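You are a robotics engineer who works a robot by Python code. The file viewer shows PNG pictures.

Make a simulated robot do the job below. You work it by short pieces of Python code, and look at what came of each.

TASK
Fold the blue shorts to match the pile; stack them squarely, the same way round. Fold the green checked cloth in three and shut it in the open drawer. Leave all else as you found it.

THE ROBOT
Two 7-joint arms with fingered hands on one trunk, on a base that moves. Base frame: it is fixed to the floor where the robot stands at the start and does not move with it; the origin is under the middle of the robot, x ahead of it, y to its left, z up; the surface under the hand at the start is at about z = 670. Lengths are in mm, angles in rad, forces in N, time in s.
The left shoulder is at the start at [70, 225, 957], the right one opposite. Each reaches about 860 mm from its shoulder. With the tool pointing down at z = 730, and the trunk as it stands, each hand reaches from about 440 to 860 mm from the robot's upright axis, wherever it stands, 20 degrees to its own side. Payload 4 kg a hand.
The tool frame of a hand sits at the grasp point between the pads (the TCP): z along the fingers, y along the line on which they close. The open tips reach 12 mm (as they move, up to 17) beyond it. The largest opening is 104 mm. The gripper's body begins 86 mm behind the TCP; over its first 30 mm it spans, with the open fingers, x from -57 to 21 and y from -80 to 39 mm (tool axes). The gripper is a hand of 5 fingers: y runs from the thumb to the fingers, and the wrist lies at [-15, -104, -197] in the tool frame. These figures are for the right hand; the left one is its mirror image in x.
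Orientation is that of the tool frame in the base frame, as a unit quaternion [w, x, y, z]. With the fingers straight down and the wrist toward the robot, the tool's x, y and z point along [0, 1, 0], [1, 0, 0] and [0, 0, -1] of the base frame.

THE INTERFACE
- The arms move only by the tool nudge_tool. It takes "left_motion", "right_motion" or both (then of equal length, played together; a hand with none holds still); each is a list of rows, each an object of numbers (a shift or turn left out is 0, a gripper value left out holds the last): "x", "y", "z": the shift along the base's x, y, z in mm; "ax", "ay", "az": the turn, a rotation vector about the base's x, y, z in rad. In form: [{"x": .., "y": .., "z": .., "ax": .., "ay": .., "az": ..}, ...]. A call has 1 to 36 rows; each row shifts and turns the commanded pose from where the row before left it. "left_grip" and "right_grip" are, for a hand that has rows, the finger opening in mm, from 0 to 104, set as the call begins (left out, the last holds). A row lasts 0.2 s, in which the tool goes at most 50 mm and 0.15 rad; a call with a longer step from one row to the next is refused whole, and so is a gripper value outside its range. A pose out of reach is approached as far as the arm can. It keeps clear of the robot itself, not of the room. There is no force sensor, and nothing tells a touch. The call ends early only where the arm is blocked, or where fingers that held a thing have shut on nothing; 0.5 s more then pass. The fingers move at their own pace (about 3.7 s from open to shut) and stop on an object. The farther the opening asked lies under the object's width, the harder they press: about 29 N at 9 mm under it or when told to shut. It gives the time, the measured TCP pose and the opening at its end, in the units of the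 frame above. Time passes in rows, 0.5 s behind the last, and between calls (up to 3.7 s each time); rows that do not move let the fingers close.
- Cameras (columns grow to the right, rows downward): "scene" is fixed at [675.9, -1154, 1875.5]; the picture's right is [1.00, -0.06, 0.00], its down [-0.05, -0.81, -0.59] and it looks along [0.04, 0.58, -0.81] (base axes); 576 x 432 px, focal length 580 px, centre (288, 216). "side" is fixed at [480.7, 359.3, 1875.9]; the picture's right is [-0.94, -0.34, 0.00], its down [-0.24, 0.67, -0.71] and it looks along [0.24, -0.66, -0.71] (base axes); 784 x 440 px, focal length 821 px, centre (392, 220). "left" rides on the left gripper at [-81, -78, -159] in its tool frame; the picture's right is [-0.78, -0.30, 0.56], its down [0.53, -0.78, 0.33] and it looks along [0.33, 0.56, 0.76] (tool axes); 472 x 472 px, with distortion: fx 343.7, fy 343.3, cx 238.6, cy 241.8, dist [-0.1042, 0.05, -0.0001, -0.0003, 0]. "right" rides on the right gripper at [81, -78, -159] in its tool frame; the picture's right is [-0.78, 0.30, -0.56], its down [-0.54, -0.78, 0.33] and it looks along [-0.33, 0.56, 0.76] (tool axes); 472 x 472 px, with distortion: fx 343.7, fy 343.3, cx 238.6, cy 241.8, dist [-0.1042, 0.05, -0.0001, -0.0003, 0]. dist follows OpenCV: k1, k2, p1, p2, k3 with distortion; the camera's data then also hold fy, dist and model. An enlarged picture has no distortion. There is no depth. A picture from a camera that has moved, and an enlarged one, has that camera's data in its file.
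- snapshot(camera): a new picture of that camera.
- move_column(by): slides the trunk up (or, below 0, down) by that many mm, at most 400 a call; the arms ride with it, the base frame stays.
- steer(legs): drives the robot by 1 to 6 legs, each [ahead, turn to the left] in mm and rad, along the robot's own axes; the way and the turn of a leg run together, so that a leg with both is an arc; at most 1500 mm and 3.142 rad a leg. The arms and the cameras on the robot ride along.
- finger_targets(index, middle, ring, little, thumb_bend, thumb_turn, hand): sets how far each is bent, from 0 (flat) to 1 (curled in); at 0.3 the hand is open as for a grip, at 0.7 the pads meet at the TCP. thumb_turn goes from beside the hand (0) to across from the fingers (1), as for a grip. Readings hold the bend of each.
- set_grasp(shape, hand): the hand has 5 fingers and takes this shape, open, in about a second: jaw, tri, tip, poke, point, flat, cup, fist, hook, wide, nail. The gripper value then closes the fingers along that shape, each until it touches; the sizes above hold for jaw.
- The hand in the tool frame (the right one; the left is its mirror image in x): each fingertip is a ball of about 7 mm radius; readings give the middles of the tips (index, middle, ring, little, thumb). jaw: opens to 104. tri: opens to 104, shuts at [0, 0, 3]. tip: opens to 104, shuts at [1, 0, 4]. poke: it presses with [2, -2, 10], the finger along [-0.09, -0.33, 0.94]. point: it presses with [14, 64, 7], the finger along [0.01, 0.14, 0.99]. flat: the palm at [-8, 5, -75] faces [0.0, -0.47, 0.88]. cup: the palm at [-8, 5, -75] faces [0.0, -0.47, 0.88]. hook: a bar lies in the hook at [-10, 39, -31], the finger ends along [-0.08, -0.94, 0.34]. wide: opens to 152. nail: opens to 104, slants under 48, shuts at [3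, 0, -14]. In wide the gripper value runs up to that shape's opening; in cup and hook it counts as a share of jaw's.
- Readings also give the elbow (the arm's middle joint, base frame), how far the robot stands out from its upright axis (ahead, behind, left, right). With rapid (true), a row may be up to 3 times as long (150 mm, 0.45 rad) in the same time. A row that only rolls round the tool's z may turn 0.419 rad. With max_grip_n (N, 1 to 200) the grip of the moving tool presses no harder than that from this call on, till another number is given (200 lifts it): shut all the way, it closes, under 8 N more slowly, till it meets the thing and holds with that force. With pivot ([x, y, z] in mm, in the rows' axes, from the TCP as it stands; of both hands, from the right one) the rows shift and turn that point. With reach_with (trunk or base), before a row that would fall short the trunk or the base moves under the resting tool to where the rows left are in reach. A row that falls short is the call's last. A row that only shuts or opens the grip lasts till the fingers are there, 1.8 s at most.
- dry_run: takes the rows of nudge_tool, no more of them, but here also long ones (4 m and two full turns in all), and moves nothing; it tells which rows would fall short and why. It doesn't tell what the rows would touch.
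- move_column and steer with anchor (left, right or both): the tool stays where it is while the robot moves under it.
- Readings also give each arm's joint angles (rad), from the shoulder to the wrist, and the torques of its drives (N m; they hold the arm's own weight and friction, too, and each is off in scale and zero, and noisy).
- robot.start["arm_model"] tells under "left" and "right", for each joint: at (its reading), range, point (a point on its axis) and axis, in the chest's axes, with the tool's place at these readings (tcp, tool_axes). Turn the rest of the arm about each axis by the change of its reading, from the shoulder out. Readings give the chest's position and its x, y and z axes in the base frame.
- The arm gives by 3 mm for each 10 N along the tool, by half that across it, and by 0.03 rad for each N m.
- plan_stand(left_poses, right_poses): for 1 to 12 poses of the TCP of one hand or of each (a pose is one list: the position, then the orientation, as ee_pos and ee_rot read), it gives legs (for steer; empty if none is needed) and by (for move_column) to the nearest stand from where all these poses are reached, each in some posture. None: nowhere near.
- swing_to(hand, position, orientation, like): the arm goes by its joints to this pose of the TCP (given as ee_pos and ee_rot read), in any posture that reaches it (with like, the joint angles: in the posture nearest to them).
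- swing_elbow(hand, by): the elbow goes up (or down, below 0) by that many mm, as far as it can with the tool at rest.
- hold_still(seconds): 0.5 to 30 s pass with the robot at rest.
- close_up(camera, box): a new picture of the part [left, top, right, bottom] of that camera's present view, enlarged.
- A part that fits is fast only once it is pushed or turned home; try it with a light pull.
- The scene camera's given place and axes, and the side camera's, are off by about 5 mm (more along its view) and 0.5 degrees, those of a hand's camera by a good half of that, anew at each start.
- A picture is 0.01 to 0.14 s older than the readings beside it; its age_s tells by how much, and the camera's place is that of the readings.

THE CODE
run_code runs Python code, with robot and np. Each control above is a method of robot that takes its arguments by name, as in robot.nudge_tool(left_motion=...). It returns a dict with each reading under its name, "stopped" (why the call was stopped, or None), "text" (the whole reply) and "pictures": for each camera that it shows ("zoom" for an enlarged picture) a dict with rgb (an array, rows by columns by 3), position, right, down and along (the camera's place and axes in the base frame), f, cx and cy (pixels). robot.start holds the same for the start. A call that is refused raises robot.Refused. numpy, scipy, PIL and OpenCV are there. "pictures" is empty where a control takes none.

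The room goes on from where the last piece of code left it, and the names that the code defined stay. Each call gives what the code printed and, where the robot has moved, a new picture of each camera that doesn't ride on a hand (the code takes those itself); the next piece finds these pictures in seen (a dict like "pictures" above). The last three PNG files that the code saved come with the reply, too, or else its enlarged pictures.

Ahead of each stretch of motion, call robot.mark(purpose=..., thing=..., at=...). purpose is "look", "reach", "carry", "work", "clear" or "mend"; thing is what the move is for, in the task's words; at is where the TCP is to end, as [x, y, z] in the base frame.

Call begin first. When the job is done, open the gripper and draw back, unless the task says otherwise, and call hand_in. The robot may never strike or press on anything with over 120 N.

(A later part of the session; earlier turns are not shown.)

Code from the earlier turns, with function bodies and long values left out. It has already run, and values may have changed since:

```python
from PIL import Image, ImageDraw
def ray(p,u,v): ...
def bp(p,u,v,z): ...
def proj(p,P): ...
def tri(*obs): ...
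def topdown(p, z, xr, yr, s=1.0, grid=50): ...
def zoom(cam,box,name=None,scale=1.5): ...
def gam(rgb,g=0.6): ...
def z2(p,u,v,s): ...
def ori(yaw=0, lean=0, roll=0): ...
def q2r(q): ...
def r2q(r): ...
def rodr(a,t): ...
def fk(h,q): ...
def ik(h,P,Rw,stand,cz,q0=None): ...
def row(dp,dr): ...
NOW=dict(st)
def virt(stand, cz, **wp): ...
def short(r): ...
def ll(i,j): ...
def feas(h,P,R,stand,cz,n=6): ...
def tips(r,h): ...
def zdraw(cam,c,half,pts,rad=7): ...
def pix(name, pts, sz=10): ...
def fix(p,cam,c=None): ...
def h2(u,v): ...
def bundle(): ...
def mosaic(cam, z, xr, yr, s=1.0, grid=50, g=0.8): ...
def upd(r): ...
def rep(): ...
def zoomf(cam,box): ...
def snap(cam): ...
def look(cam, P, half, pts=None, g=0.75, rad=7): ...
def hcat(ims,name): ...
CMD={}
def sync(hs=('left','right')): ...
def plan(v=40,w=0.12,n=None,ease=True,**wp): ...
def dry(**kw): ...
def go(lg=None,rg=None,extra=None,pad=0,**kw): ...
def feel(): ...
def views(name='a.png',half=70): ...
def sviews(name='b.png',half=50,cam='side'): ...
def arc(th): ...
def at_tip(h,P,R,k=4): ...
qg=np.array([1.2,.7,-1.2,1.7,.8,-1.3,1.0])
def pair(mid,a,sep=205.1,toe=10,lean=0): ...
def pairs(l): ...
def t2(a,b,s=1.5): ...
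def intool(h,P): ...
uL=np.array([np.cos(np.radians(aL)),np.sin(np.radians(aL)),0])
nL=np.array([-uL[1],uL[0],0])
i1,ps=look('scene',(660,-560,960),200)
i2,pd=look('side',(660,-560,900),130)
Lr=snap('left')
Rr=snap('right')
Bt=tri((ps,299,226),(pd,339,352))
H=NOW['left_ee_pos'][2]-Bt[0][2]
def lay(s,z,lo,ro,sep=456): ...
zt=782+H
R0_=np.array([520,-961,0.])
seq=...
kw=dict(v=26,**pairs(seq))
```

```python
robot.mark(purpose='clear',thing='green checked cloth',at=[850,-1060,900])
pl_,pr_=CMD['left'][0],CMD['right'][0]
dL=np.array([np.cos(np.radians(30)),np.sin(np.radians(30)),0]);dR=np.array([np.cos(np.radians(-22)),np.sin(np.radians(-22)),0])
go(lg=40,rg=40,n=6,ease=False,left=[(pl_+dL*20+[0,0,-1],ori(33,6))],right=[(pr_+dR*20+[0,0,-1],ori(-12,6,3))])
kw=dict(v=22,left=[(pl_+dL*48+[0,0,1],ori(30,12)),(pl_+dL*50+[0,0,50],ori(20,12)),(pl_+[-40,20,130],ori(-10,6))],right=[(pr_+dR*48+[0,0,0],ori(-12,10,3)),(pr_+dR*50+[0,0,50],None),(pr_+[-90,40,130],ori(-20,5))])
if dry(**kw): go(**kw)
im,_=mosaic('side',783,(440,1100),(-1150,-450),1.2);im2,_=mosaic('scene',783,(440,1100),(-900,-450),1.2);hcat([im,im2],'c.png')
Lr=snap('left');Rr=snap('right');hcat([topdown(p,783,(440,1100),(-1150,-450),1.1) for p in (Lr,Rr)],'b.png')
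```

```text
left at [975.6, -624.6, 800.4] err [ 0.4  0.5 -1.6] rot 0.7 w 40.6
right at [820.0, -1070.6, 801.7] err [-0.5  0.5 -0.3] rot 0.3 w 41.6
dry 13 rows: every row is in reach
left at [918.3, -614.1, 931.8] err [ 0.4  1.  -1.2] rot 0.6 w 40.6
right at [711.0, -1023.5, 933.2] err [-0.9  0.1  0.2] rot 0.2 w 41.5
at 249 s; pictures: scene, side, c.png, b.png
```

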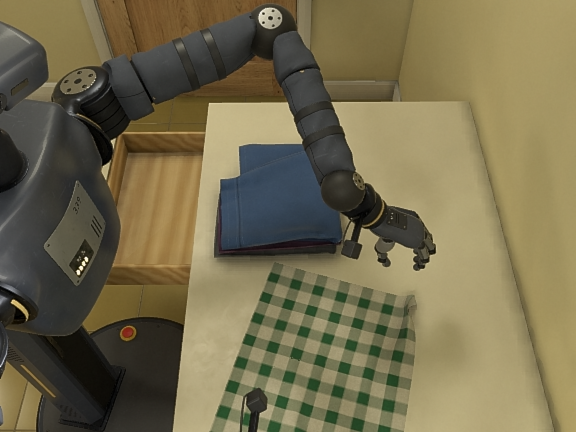

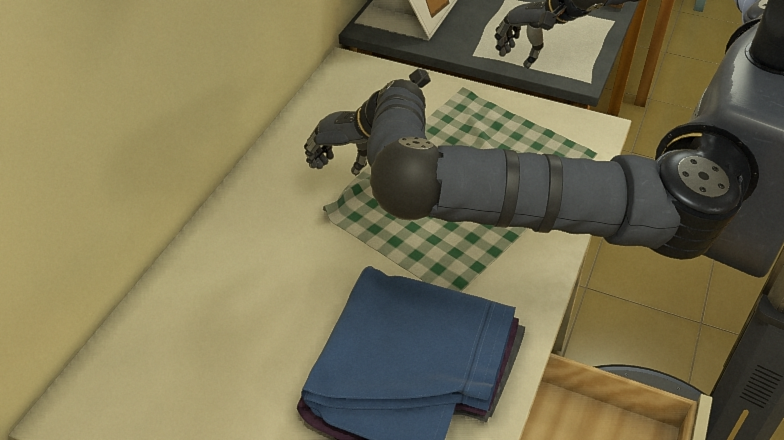

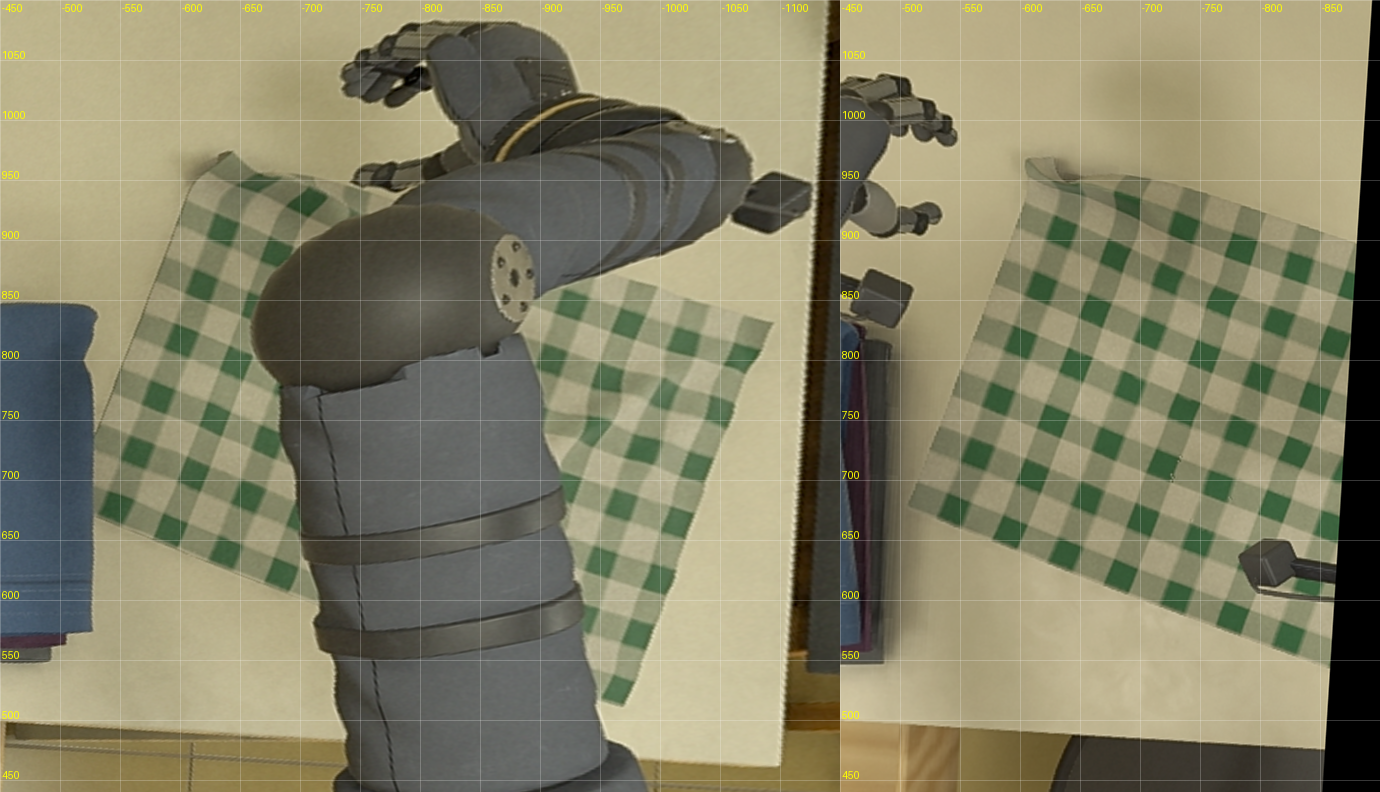

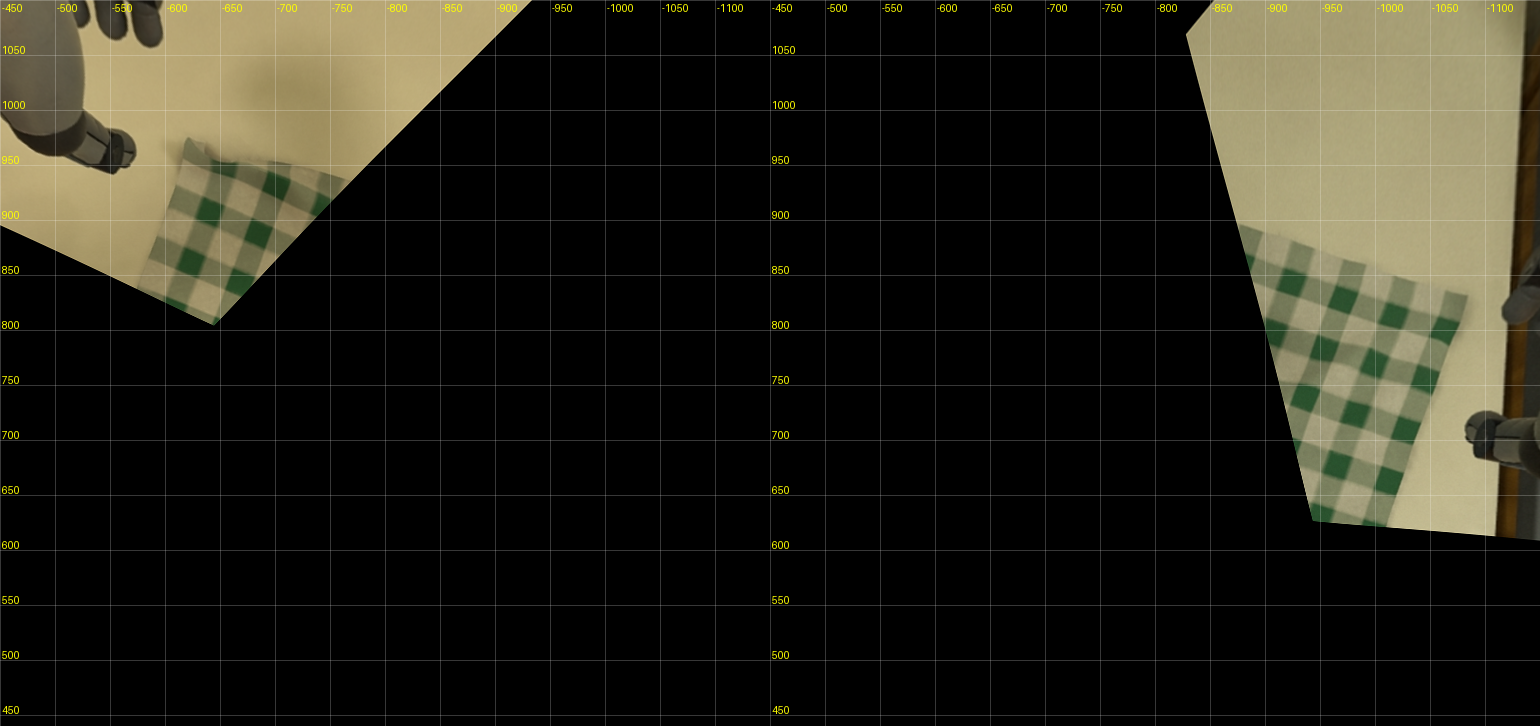

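```python
P=(965,-640,790)
i1,qs=look('scene',P,50);i2,qd=look('side',P,50);i3,ql=look('left',P,55);hcat([i1,i2,i3],'a.png')
Bc=np.array([678,-506,0.]);Cc=np.array([511,-968,0.]);Dd=np.array([831,-1085,0.])
nC=(Bc-Cc)/np.linalg.norm(Bc-Cc);uC=np.array([nC[1],-nC[0],0]);print(np.linalg.norm(Bc-Cc),(Dd-Cc)@uC,(Dd-Cc)@nC,np.degrees(np.arctan2(uC[1],uC[0])))
def cw(u,n,z): return Cc+uC*u+nC*n+[0,0,z]
for stand,cz in [((264,-623,-14),1100),((264,-623,-22),1100),((264,-623,-30),1100),((300,-635,-20),1100),((320,-645,-24),1100),((320,-645,-24),1185)]:
    s_=(stand[0],stand[1],np.radians(stand[2]));o=[]
    for h,Pp,yw in [('left',cw(320,470,792),-110),('left',cw(320,330,950),-110),('left',cw(320,180,795),-110),('left',cw(320,20,792),-80),('left',cw(320,20,792),-110),('right',cw(20,470,792),70),('right',cw(20,330,950),70),('right',cw(20,20,792),70)]:
        q,e,pts=ik(h,Pp,ori(yw),s_,cz,qg);o.append(f"{h[0]} e{e:.0f} d{np.linalg.norm(pts[5]-pts[1]):.0f} j2 {q[1]:.1f}")
    print(stand,cz,o)
```

```text
491.25655211915495 340.71606633635696 -1.2498561033972286 -19.873497338284007
(264, -623, -14) 1100 ['l e10 d641 j2 0.1', 'l e0 d641 j2 -0.1', 'l e22 d641 j2 -0.3', 'l e50 d627 j2 -0.4', 'l e74 d632 j2 -0.4', 'r e0 d463 j2 0.1', 'r e0 d358 j2 0.5', 'r e0 d330 j2 1.4']
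(264, -623, -22) 1100 ['l e0 d627 j2 0.4', 'l e0 d609 j2 0.3', 'l e0 d641 j2 -0.2', 'l e17 d638 j2 -0.4', 'l e44 d640 j2 -0.4', 'r e0 d491 j2 -0.1', 'r e0 d389 j2 0.3', 'r e0 d355 j2 1.2']
(264, -623, -30) 1100 ['l e0 d600 j2 0.7', 'l e0 d579 j2 0.6', 'l e0 d609 j2 0.2', 'l e0 d629 j2 -0.1', 'l e21 d641 j2 -0.3', 'r e0 d517 j2 -0.3', 'r e0 d420 j2 0.1', 'r e0 d383 j2 1.0']
(300, -635, -20) 1100 ['l e0 d597 j2 0.6', 'l e0 d579 j2 0.4', 'l e0 d614 j2 0.0', 'l e4 d632 j2 -0.4', 'l e30 d637 j2 -0.4', 'r e0 d459 j2 -0.1', 'r e0 d350 j2 0.3', 'r e0 d315 j2 1.3']
(320, -645, -24) 1100 ['l e0 d562 j2 0.8', 'l e0 d542 j2 0.6', 'l e0 d576 j2 0.2', 'l e0 d602 j2 -0.1', 'l e2 d640 j2 -0.4', 'r e0 d461 j2 -0.2', 'r e0 d350 j2 0.3', 'r e0 d307 j2 1.3']
(320, -645, -24) 1185 ['l e0 d585 j2 0.7', 'l e0 d541 j2 0.6', 'l e0 d598 j2 0.2', 'l e0 d624 j2 -0.2', 'l e16 d641 j2 -0.4', 'r e0 d488 j2 -0.1', 'r e0 d348 j2 0.3', 'r e0 d347 j2 1.2']
at 249 s; pictures: a.png
```

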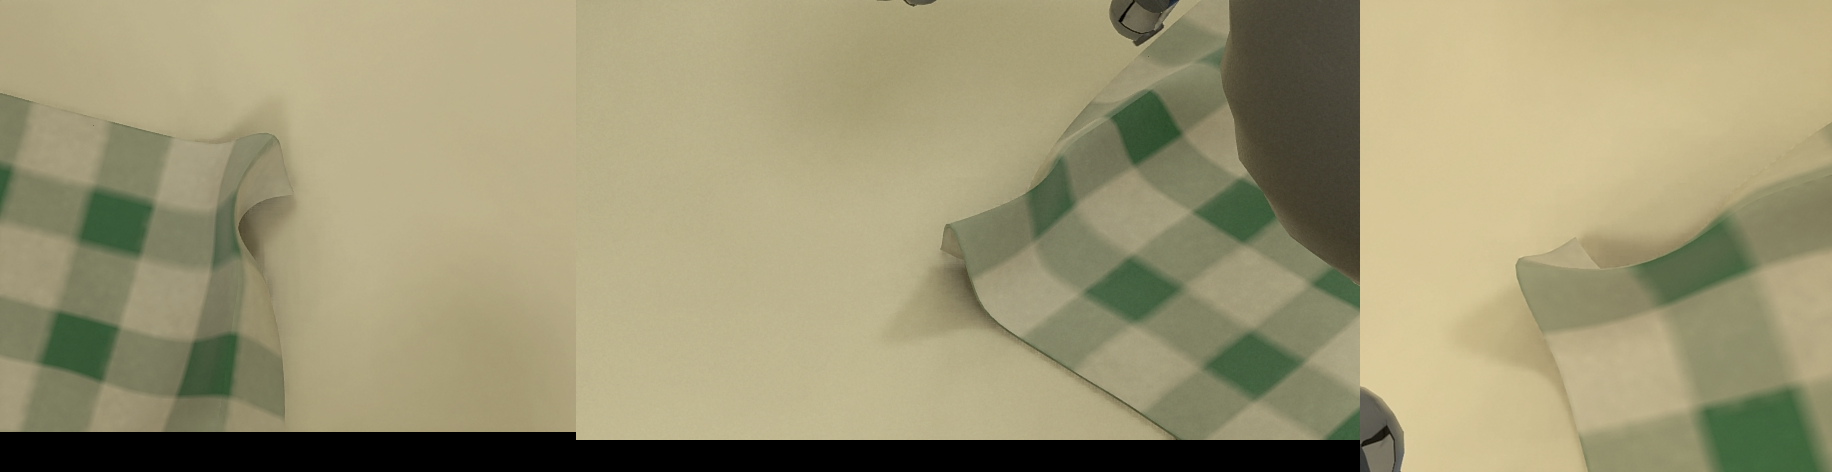

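```python
def un(P): P=np.array(P);return np.array([(P-Cc)@uC,(P-Cc)@nC,P[2]]).round(1)
for n,o in dict(tip=[(qs,293,193),(qd,365,250),(ql,216,238)],top=[(qs,272,134),(qd,376,225),(ql,157,262)],ab1=[(qs,232,143),(qd,393,270),(ql,182,332)],ab2=[(qs,171,137),(qd,437,338),(ql,212,405)],g11=[(qs,232,195),(qd,451,190),(ql,272,265)]).items():
    t=tri(*o);print(n,t,un(t[0]))
```

```text
tip (array([ 970.1, -631.8,  783.9]), [3.0, 1.3, 3.7]) [317.5 472.2 783.9]
top (array([ 960.8, -621.2,  808.1]), [3.2, 1.2, 3.8]) [305.1 479.1 808.1]
ab1 (array([ 951.4, -615.6,  795. ]), [2.6, 2.5, 2.7]) [294.4 481.1 795. ]
ab2 (array([ 935.6, -607. ,  781.5]), [5.1, 2.0, 5.9]) [276.6 483.8 781.5]
g11 (array([ 943.5, -642.2,  808.8]), [2.3, 1.4, 2.7]) [296.  453.4 808.8]
at 249 s; pictures: none, as the robot has not moved
```

```python
robot.mark(purpose='reach',thing='green checked cloth, left end corners',at=cw(22,466,791).round().tolist())
upd(robot.steer(legs=[[60,-0.17]]));rep();sync()
yR=70;yL=-110
kw=dict(v=42,w=.13,left=[(cw(330,440,900),ori(-70,3)),(cw(305,470,850),ori(yL))],right=[(cw(40,330,880),ori(50,2)),(cw(22,464,835),ori(yR))])
if dry(left=kw['left']+[(cw(305,470,790),None)],right=kw['right']+[(cw(22,466,790),None)],v=42,w=.13):
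    go(lg=34,rg=30,**kw);rep()
    T=tips(NOW,'right');T[:,2]-=44
    i1,_=look('right',cw(22,470,790),70,T);i2,_=look('scene',cw(22,480,790),70,T);hcat([i1,i2],'a.png');print([un(t) for t in T])
```

```text
t 250.6 base [321.7, -641.3, -0.414] chest [321.3, -641.1, 1184.5]
left [966.8, -743.4, 932.1] [0.047, 0.819, 0.57, 0.03] w 40.6 q [1.77, 0.648, -2.056, 1.735, 0.848, -0.965, 1.501] elbow [798.0, -402.0, 1230.0]
right [693.2, -1111.4, 933.7] [0.038, 0.863, 0.503, 0.022] w 41.5 q [1.112, 1.168, -1.255, 2.122, 0.707, -1.218, 1.152] elbow [301.0, -1201.0, 1125.0]
dry 19 rows: every row is in reach
left at [957.8, -630.6, 849.3] err [ 0.2 -0.9 -0.7] rot 0.0 w 35.4
right at [690.5, -539.4, 834.1] err [ 1.1 -0.3 -0.9] rot 0.2 w 31.5
t 254.7 base [321.7, -641.3, -0.414] chest [322.2, -641.6, 1183.9]
left [957.8, -630.6, 849.3] [0.0, 0.985, -0.174, 0.0] w 35.4 q [1.403, 0.829, -1.735, 1.182, 2.248, -1.073, -1.424] elbow [782.0, -346.0, 1141.0]
right [690.5, -539.4, 834.1] [-0.001, 0.175, 0.985, 0.0] w 31.5 q [1.084, -0.105, -1.627, 1.644, 1.0, -0.963, 0.15] elbow [581.0, -941.0, 1030.0]
[array([ 17.5, 486.2, 785.8]), array([ 33.5, 485.6, 785.9]), array([ 50.7, 486.7, 790.3]), array([ 65.5, 489. , 801.8]), array([ 23.1, 441.7, 786.7])]
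at 255 s; pictures: scene, side, a.png
```

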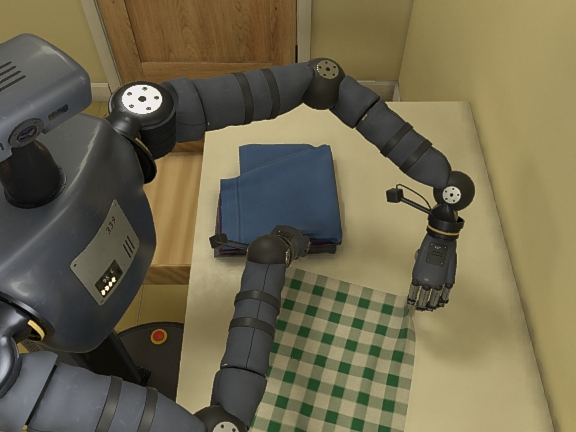

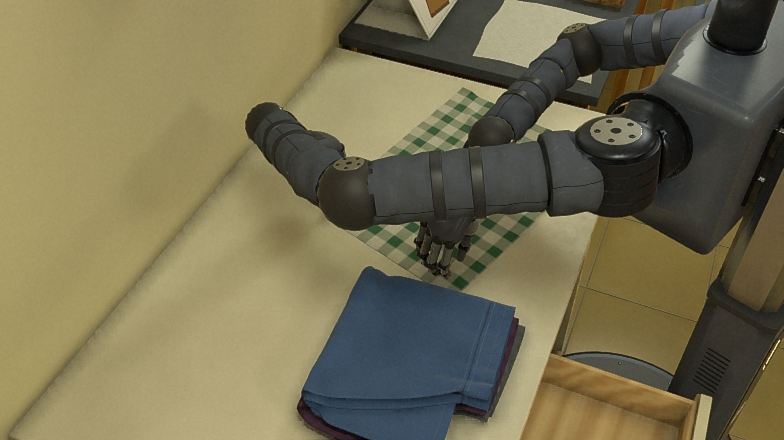

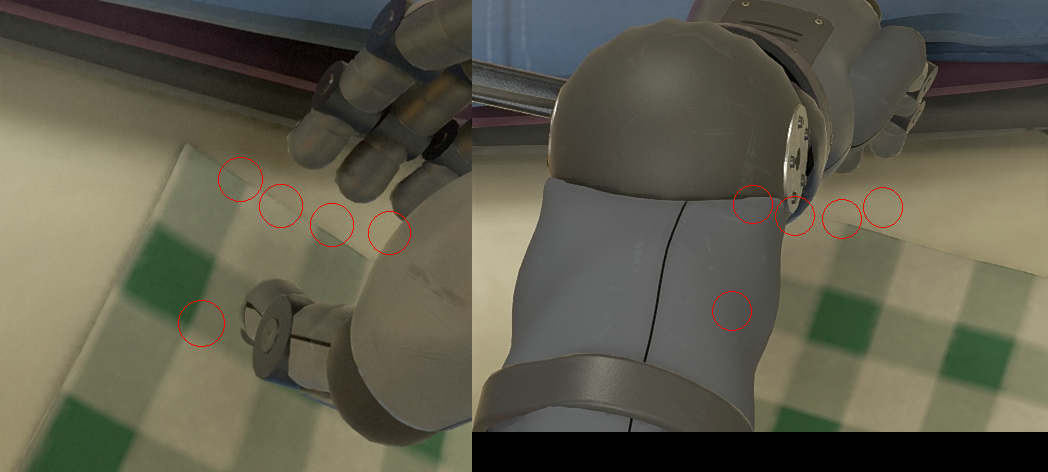

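```python
go(right=[(cw(21,463,790.5),ori(yR,0.8))],v=13);feel()
go(rg=0,right=[(cw(21,451,790),None)],n=5,ease=False,pad=3);feel()
i1,_=look('right',NOW['right_ee_pos'],60)
robot.mark(purpose='work',thing='green checked cloth: fold the left third over',at=cw(0,220,800).round().tolist())
go(right=[(cw(17,451,802),None),(cw(-6,451,805),None)],v=8)
i2,_=look('right',NOW['right_ee_pos'],60);i3,ql=look('left',(950,-630,790),70);hcat([i1,i2,i3],'a.png')
im,_=mosaic('side',783,(440,1100),(-1150,-450),1.2);im2,_=mosaic('scene',783,(440,1100),(-900,-450),1.2);hcat([im,im2],'c.png')
```

```text
right at [688.7, -539.9, 792.5] err [ 0.6 -0.2  2. ] rot 0.3 w 31.9
left tipz [846.2 847.5 850.3 862.2 847.3] bend [0.57, 0.57, 0.57, 0.57, 0.57, 1.0] tq [12.05, 0.46, 7.75, 0.41, 0.48, 0.25, 0.02]
right tipz [788.5 788.7 793.2 804.8 788.8] bend [0.59, 0.59, 0.59, 0.58, 0.57, 1.0] tq [11.72, -4.52, 4.15, 1.93, -0.01, 0.29, 0.08]
right at [684.3, -550.8, 792.7] err [0.2 0.2 2.7] rot 0.3 w 0.0
left tipz [845.8 847.1 849.9 861.8 846.9] bend [0.57, 0.57, 0.57, 0.57, 0.57, 1.0] tq [12.54, 0.94, 7.89, 0.54, 0.5, 0.16, 0.03]
right tipz [790.1 789.  792.4 805.  790. ] bend [0.71, 0.71, 0.72, 0.72, 0.7, 1.0] tq [10.95, -2.78, 3.22, 1.03, -0.3, -0.04, 0.07]
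right at [659.5, -542.6, 804.6] err [ 0.8 -0.8 -0.4] rot 0.2 w 0.0
at 260 s; pictures: scene, side, a.png, c.png
```

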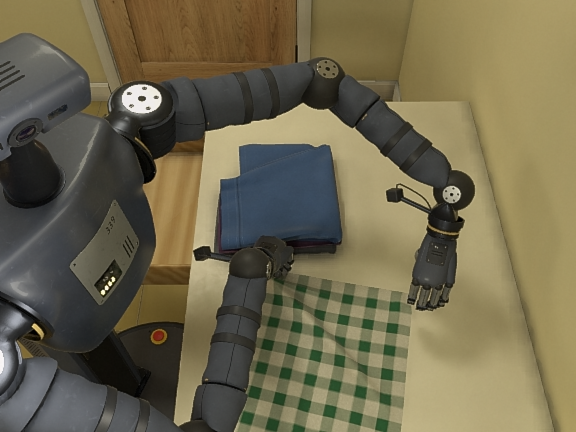

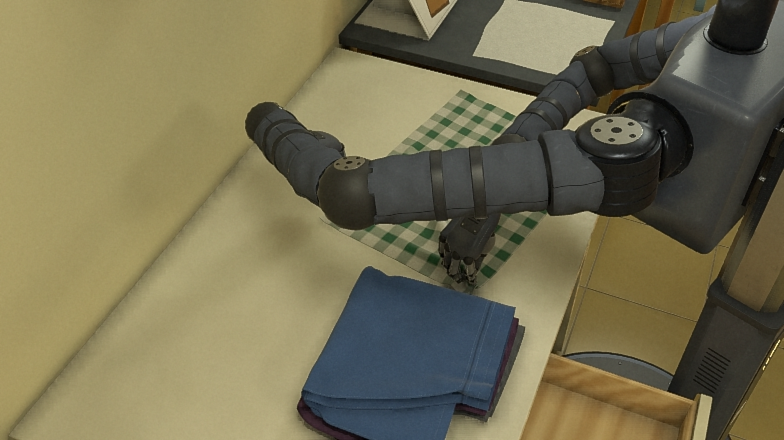

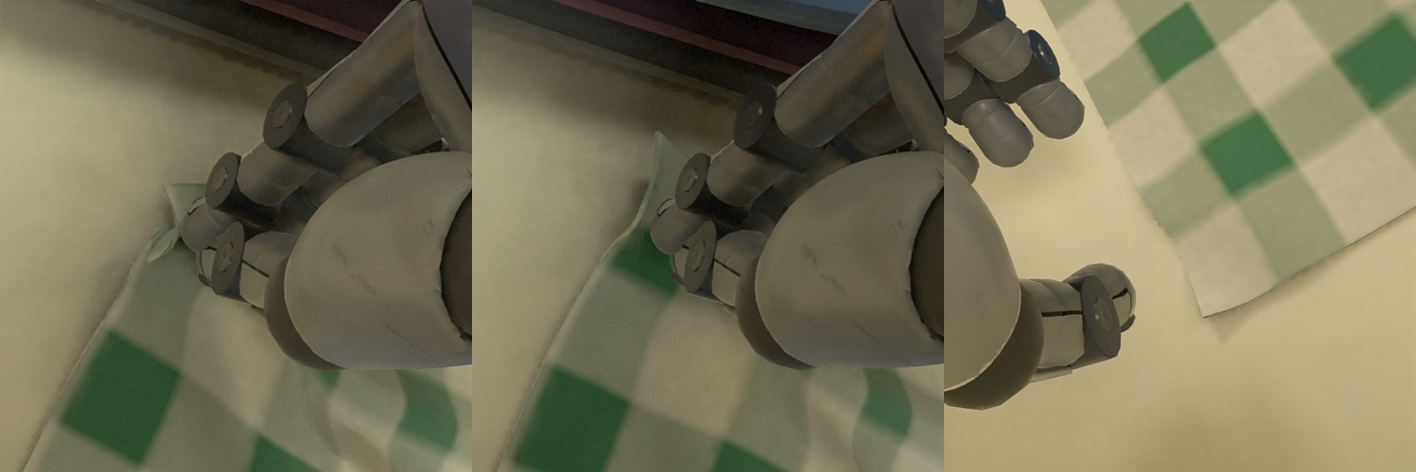

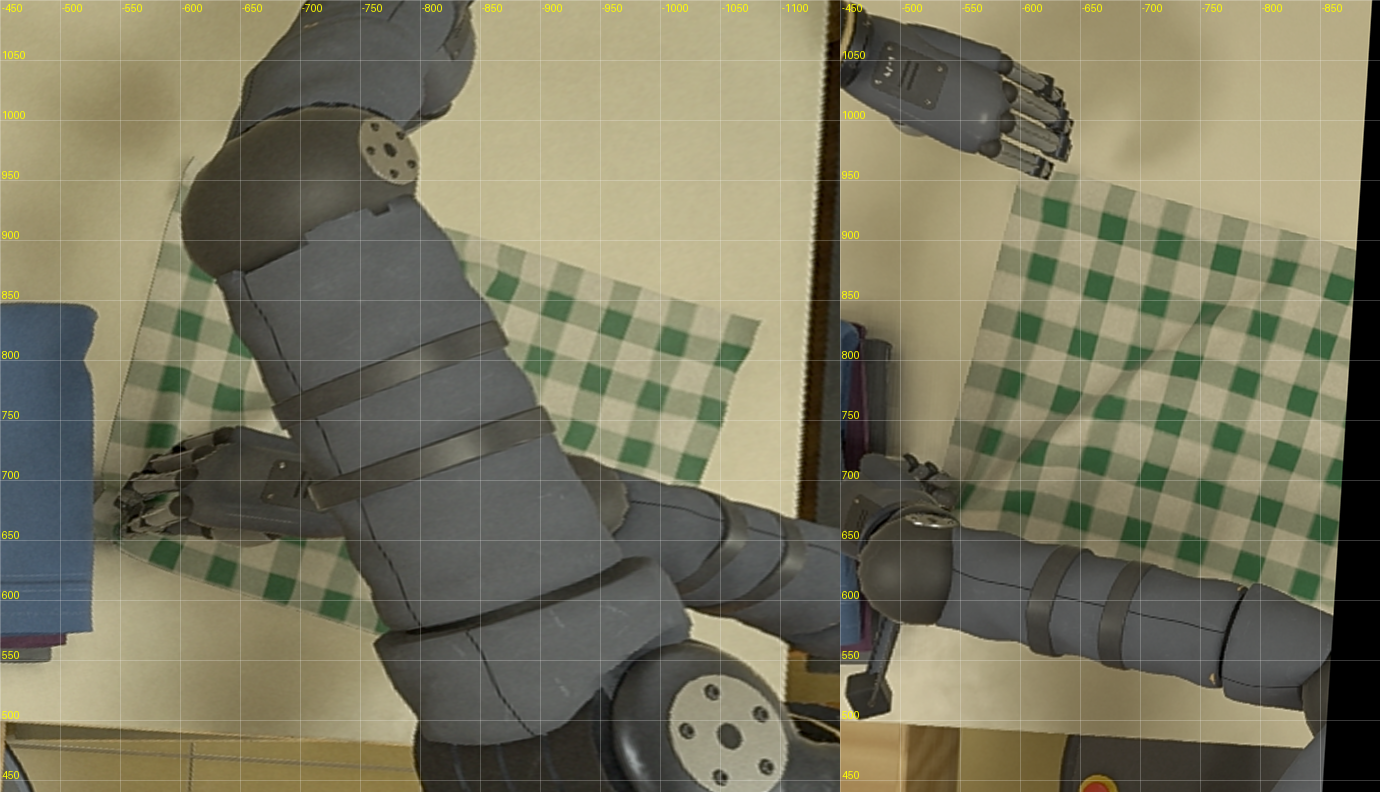

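```python
Ac=bp(ql,260,317,783);print(Ac)
Dd=np.array([832,-1083,0.]);Ac=np.array([(Ac[0]+969)/2,(Ac[1]-610)/2,0])
nC=(Ac-Dd)/np.linalg.norm(Ac-Dd);uC=np.array([nC[1],-nC[0],0]);Cc=Dd-uC*341;aC=np.degrees(np.arctan2(uC[1],uC[0]));print(np.linalg.norm(Ac-Dd),aC,Cc,un(NOW['right_ee_pos']))
yL=aC-90;yR=aC+90
robot.mark(purpose='reach',thing='green checked cloth, far left corner',at=cw(316,470,791).round().tolist())
go(left=[(cw(316,470,815),ori(yL,.8)),(cw(316,470,790.5),None)],v=16);feel();print([un(t) for t in tips(NOW,'left')])
i1,_=look('left',NOW['left_ee_pos'],60)
go(lg=0,left=[(cw(316,457,790),None)],n=5,ease=False,pad=3);feel()
i2,_=look('left',NOW['left_ee_pos'],60);i3,_=look('scene',NOW['left_ee_pos'],60);hcat([i1,i2,i3],'a.png')
```

```text
[ 962.90236532 -608.77027557  783.        ]
492.1930079229625 -15.792348020294796 [ 503.87126713 -990.19625726    0.        ] [ 27.9 473.1 804.6]
left at [936.8, -624.9, 792.9] err [ 0.9 -1.   2.4] rot 0.1 w 35.8
left tipz [788.8 790.3 793.1 805.  789.3] bend [0.57, 0.57, 0.57, 0.57, 0.56, 1.0] tq [10.39, 0.92, 6.45, 0.34, 0.25, 0.41, -0.03]
right tipz [801.5 800.9 804.3 816.9 802.3] bend [0.71, 0.71, 0.72, 0.72, 0.7, 1.0] tq [11.51, -5.1, 5.72, 3.24, -0.12, 0.77, 0.04]
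[array([311.4, 445.1, 788.8]), array([328.2, 443.7, 790.3]), array([343.9, 444.3, 793.1]), array([358.4, 443.1, 805. ]), array([317.1, 494.1, 789.3])]
left at [932.9, -638.1, 793.7] err [ 0.6 -1.7  3.7] rot 0.2 w 0.0
left tipz [790.  790.2 793.6 806.  789.1] bend [0.7, 0.71, 0.72, 0.72, 0.7, 1.0] tq [9.42, 0.93, 5.63, 0.34, 0.11, 0.55, -0.09]
right tipz [801.4 800.8 804.2 816.8 802.2] bend [0.71, 0.71, 0.72, 0.72, 0.7, 1.0] tq [11.72, -4.97, 5.55, 3.46, -0.07, 0.68, 0.11]
at 264 s; pictures: scene, side, a.png
```

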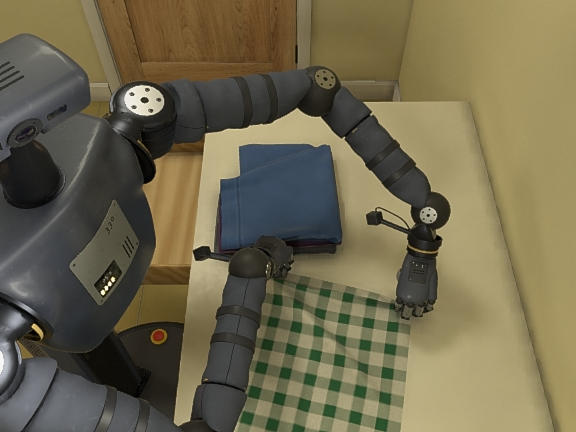

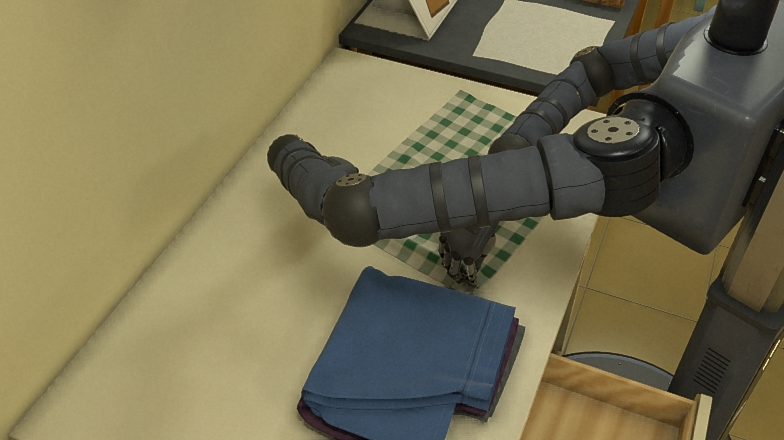

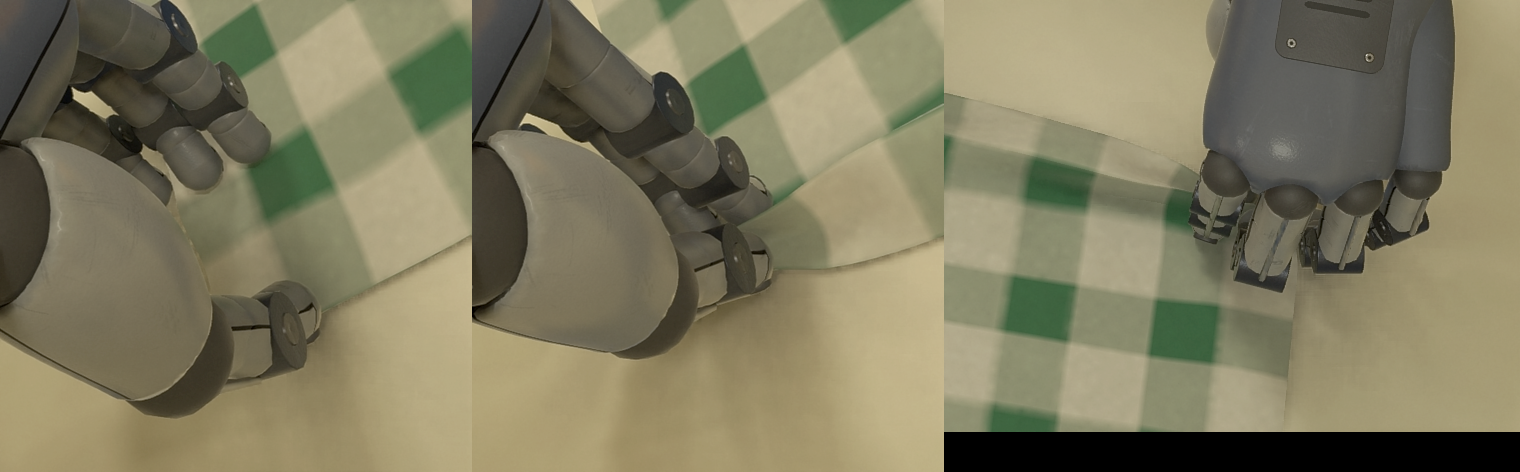

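```python
robot.mark(purpose='work',thing='green checked cloth: fold the left third over',at=cw(26,200,801).round().tolist())
Lw=[(cw(316,440,818),ori(yL)),(cw(316,385,872),None),(cw(316,329,903),None),(cw(316,275,858),None),(cw(316,222,801),None)]
Rw=[(cw(27,450,828),ori(yR)),(cw(27,392,884),None),(cw(26,329,922),None),(cw(26,266,868),None),(cw(26,201,801),None)]
kw=dict(left=Lw,right=Rw,v=20)
if dry(**kw):
    go(**kw);views(half=110)
    im,_=mosaic('side',785,(440,1100),(-1150,-450),1.2);im2,_=mosaic('scene',785,(440,1100),(-900,-450),1.2);hcat([im,im2],'c.png')
```

```text
dry 20 rows: every row is in reach
left at [868.5, -863.4, 800.9] err [ 0.1 -0.8 -0.1] rot 0.3 w 0.0
right at [583.8, -804.7, 800.4] err [ 0.2 -0.8 -0.6] rot 0.2 w 0.0
at 269 s; pictures: scene, side, a.png, c.png
```

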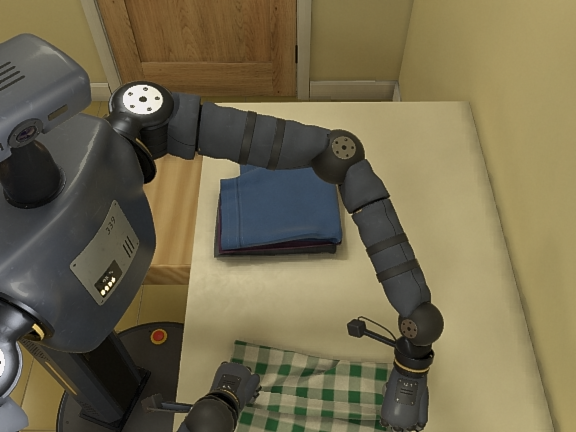

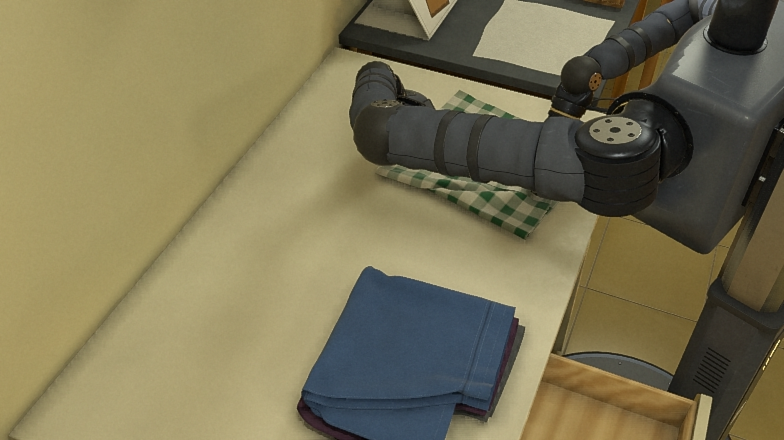

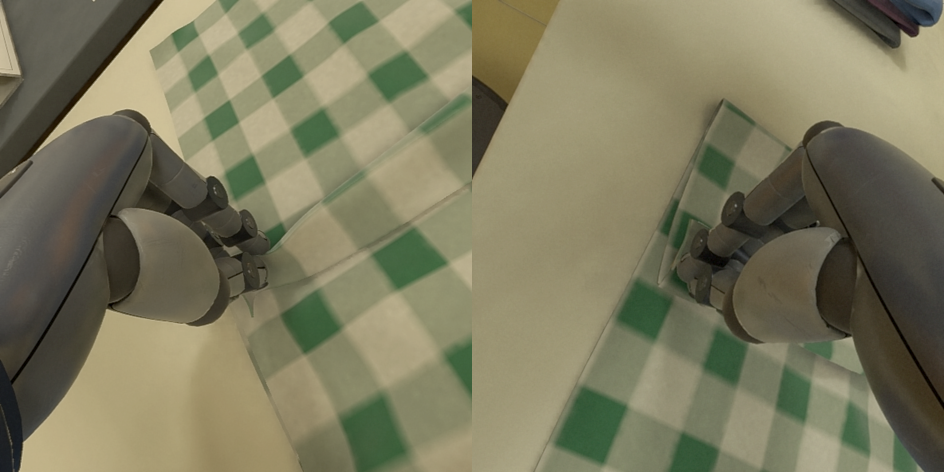

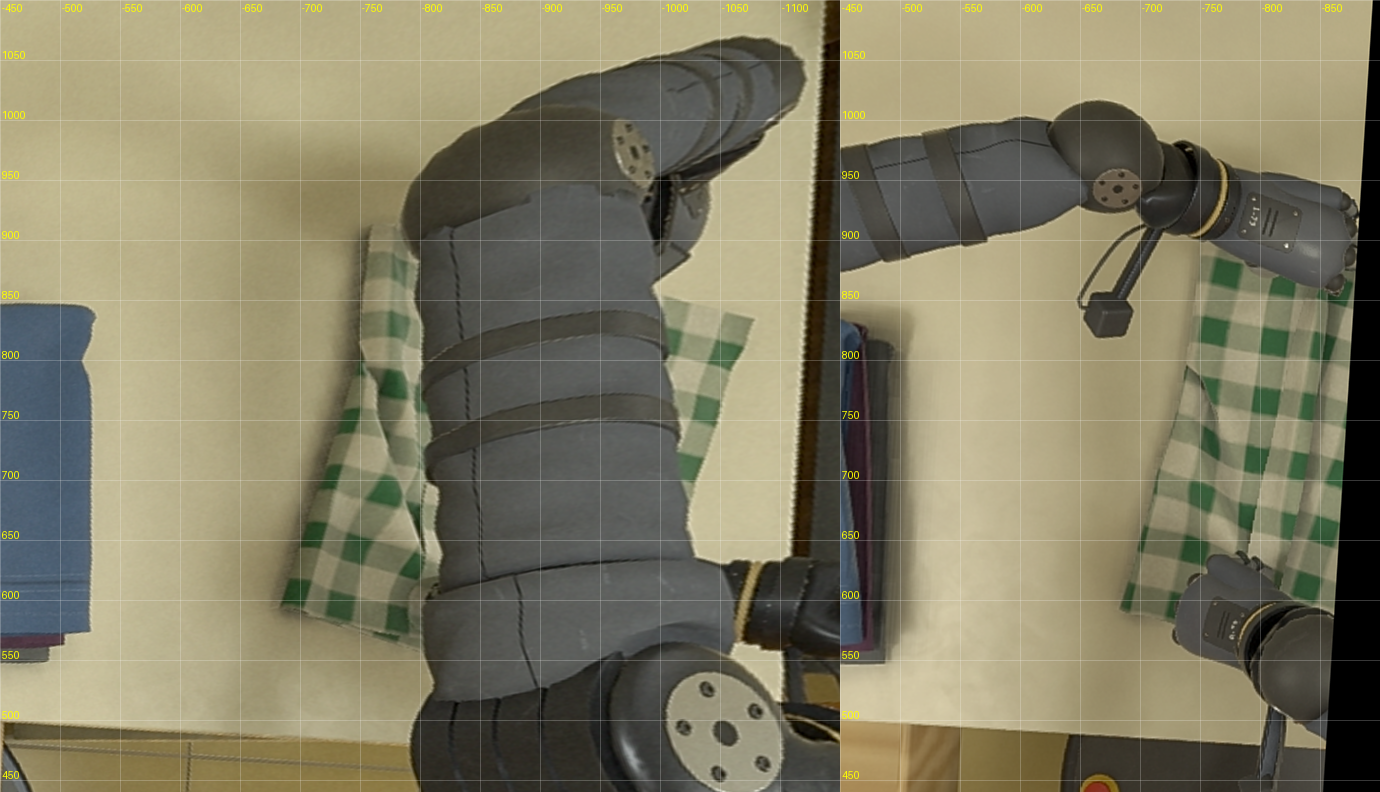

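```python
rep()
print(CMD)
```

```text
t 268.7 base [321.7, -641.3, -0.414] chest [321.9, -641.9, 1184.2]
left [868.5, -863.4, 800.9] [-0.001, 0.99, -0.138, -0.002] w 0.0 q [1.372, 0.339, -1.845, 1.124, 2.103, -0.717, -0.958] elbow [797.0, -504.0, 1116.0]
right [583.8, -804.7, 800.4] [0.001, 0.138, 0.99, -0.001] w 0.0 q [0.911, 0.794, -1.52, 2.178, 1.185, -0.883, -0.4] elbow [386.0, -1157.0, 1034.0]
{'left': (array([ 868.36132718, -862.57574116,  801.        ]), Rotation.from_matrix(array([[ 0.96225435, -0.27215174,  0.        ],
                            [-0.27215174, -0.96225435, -0.        ],
                            [ 0.        ,  0.        , -1.        ]]))), 'right': (array([ 583.59237958, -803.85907839,  801.        ]), Rotation.from_matrix(array([[-0.96225435,  0.27215174,  0.        ],
                            [ 0.27215174,  0.96225435,  0.        ],
                            [ 0.        ,  0.        , -1.        ]])))}
at 269 s; pictures: none, as the robot has not moved
```

```python
im1,p1=mosaic('side',783,(430,1000),(-1150,-560),1.3)
im2,p2=mosaic('scene',783,(430,1000),(-1150,-560),1.3)
hcat([im1,im2],'a.png')
views('b.png',90)
for h in ('left','right'): print(h,[un(t) for t in tips(NOW,h)])
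print(yL,yR)
```

```text
left [array([309.5, 217.3, 795.9]), array([329.1, 220.7, 798.6]), array([342.6, 221.2, 800.6]), array([358.9, 219.3, 813.9]), array([315.1, 229.5, 798.2])]
right [array([ 19.5, 199.3, 797.3]), array([ 38.6, 202.9, 796.6]), array([ 53.7, 199.7, 800.1]), array([ 69.3, 201.4, 812.6]), array([ 28.8, 195.9, 798.1])]
-105.7923480202948 74.2076519797052
at 269 s; pictures: a.png, b.png
```

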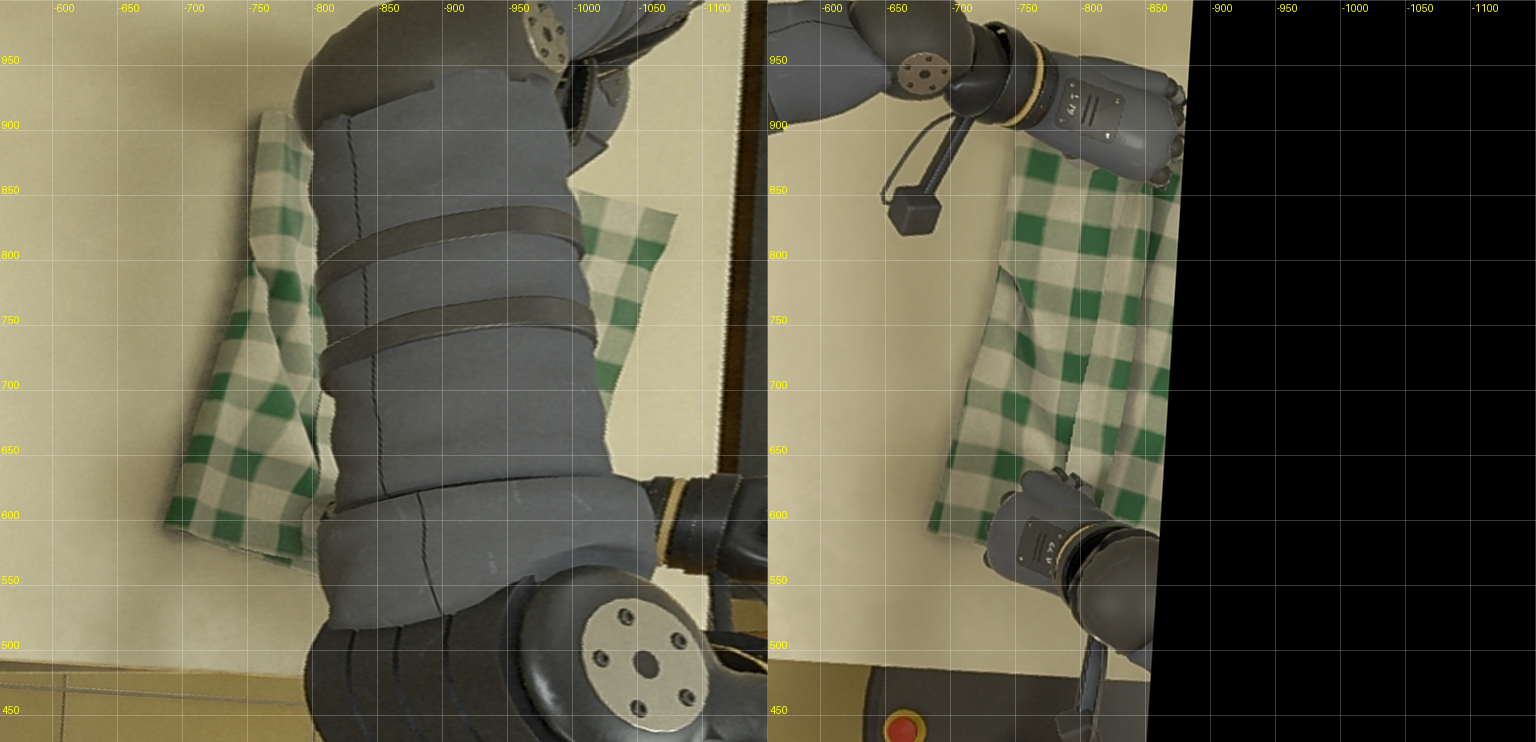

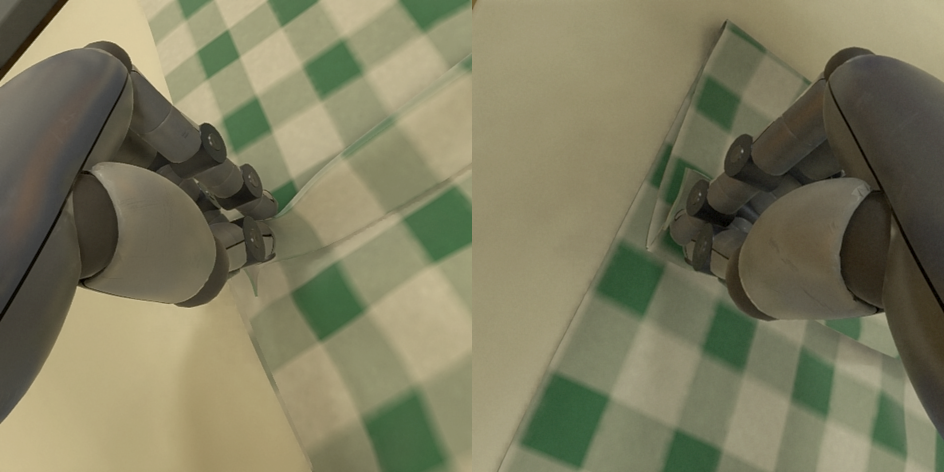

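```python
i1,p1=look('scene',cw(170,230,790),170)
i1=i1.resize((i1.width*2,i1.height*2),Image.BICUBIC)
i1.save('a.png')
pl=snap('left');pr=snap('right')
hcat([Image.fromarray(gam(pl['rgb'],.75)).resize((800,800),Image.BICUBIC),Image.fromarray(gam(pr['rgb'],.75)).resize((800,800),Image.BICUBIC)],'b.png')
```

```text
at 269 s; pictures: a.png, b.png
```

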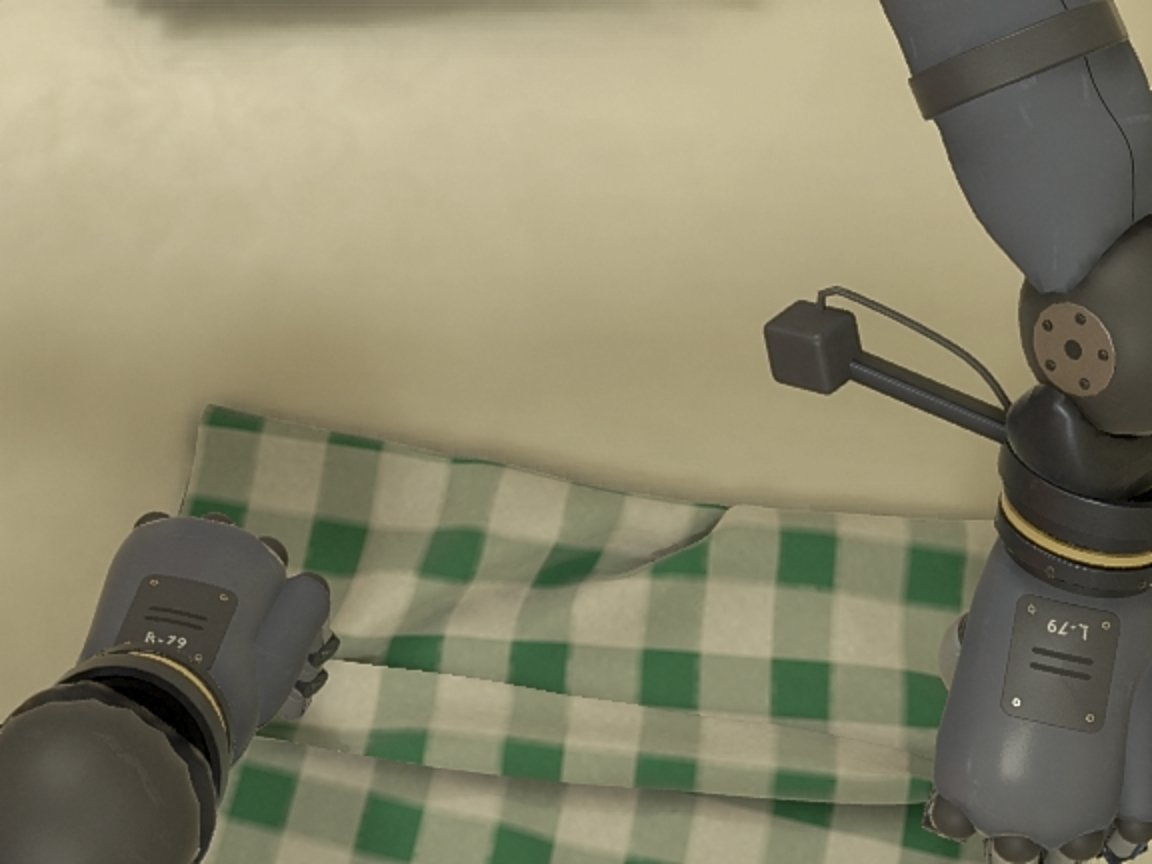

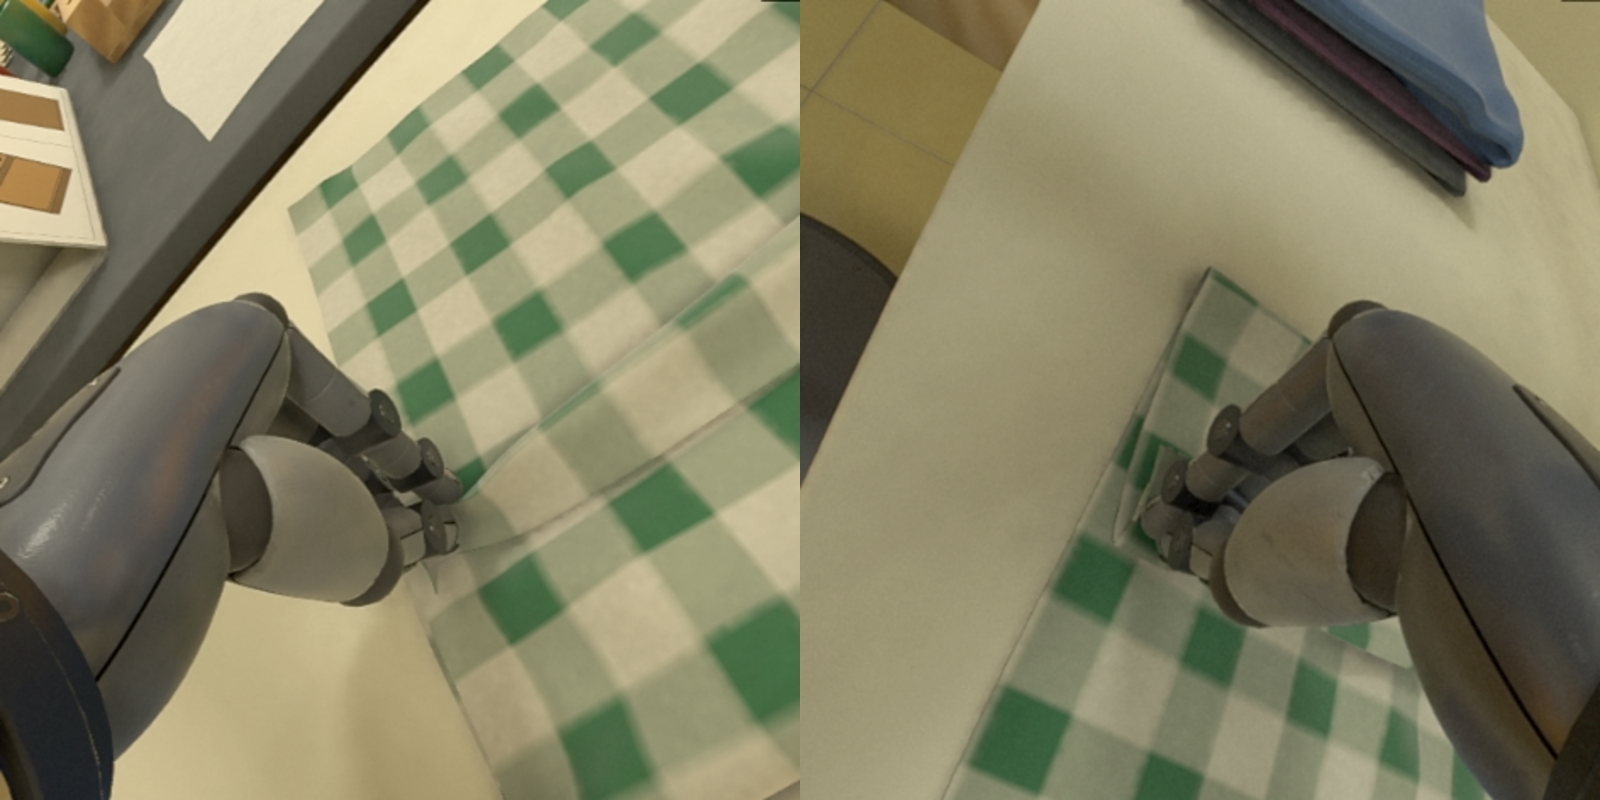

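```python
RL=ori(yL);RR=ori(yR)
robot.mark(purpose='work',thing='green checked cloth',at=[float(v) for v in cw(316,160,799)])
go(lg=40,rg=40,left=[(cw(316,202,800),RL)],right=[(cw(26,181,800),RR)],n=7,ease=False)
for h in ('left','right'): print(h,[un(t) for t in tips(NOW,h)])
views('b.png',90)
i1,p1=look('scene',cw(170,230,790),170)
i1=i1.resize((i1.width*2,i1.height*2),Image.BICUBIC)
i1.save('a.png')
```

```text
left at [863.2, -882.0, 799.8] err [ 0.3 -0.2 -0.2] rot 0.3 w 41.0
right at [578.6, -823.4, 799.9] err [ 0.5 -0.3 -0.1] rot 0.2 w 40.0
left [array([310.2, 175. , 795.4]), array([326.8, 175.8, 795.6]), array([342.8, 175.2, 798.9]), array([358.4, 173. , 811.3]), array([316.2, 229.6, 796.4])]
right [array([ 20.7, 208.2, 795.7]), array([ 38.2, 207.5, 796.2]), array([ 53.3, 208.9, 799.1]), array([ 68.3, 210.2, 811.7]), array([ 26.4, 153.5, 797.4])]
at 271 s; pictures: scene, side, b.png, a.png
```

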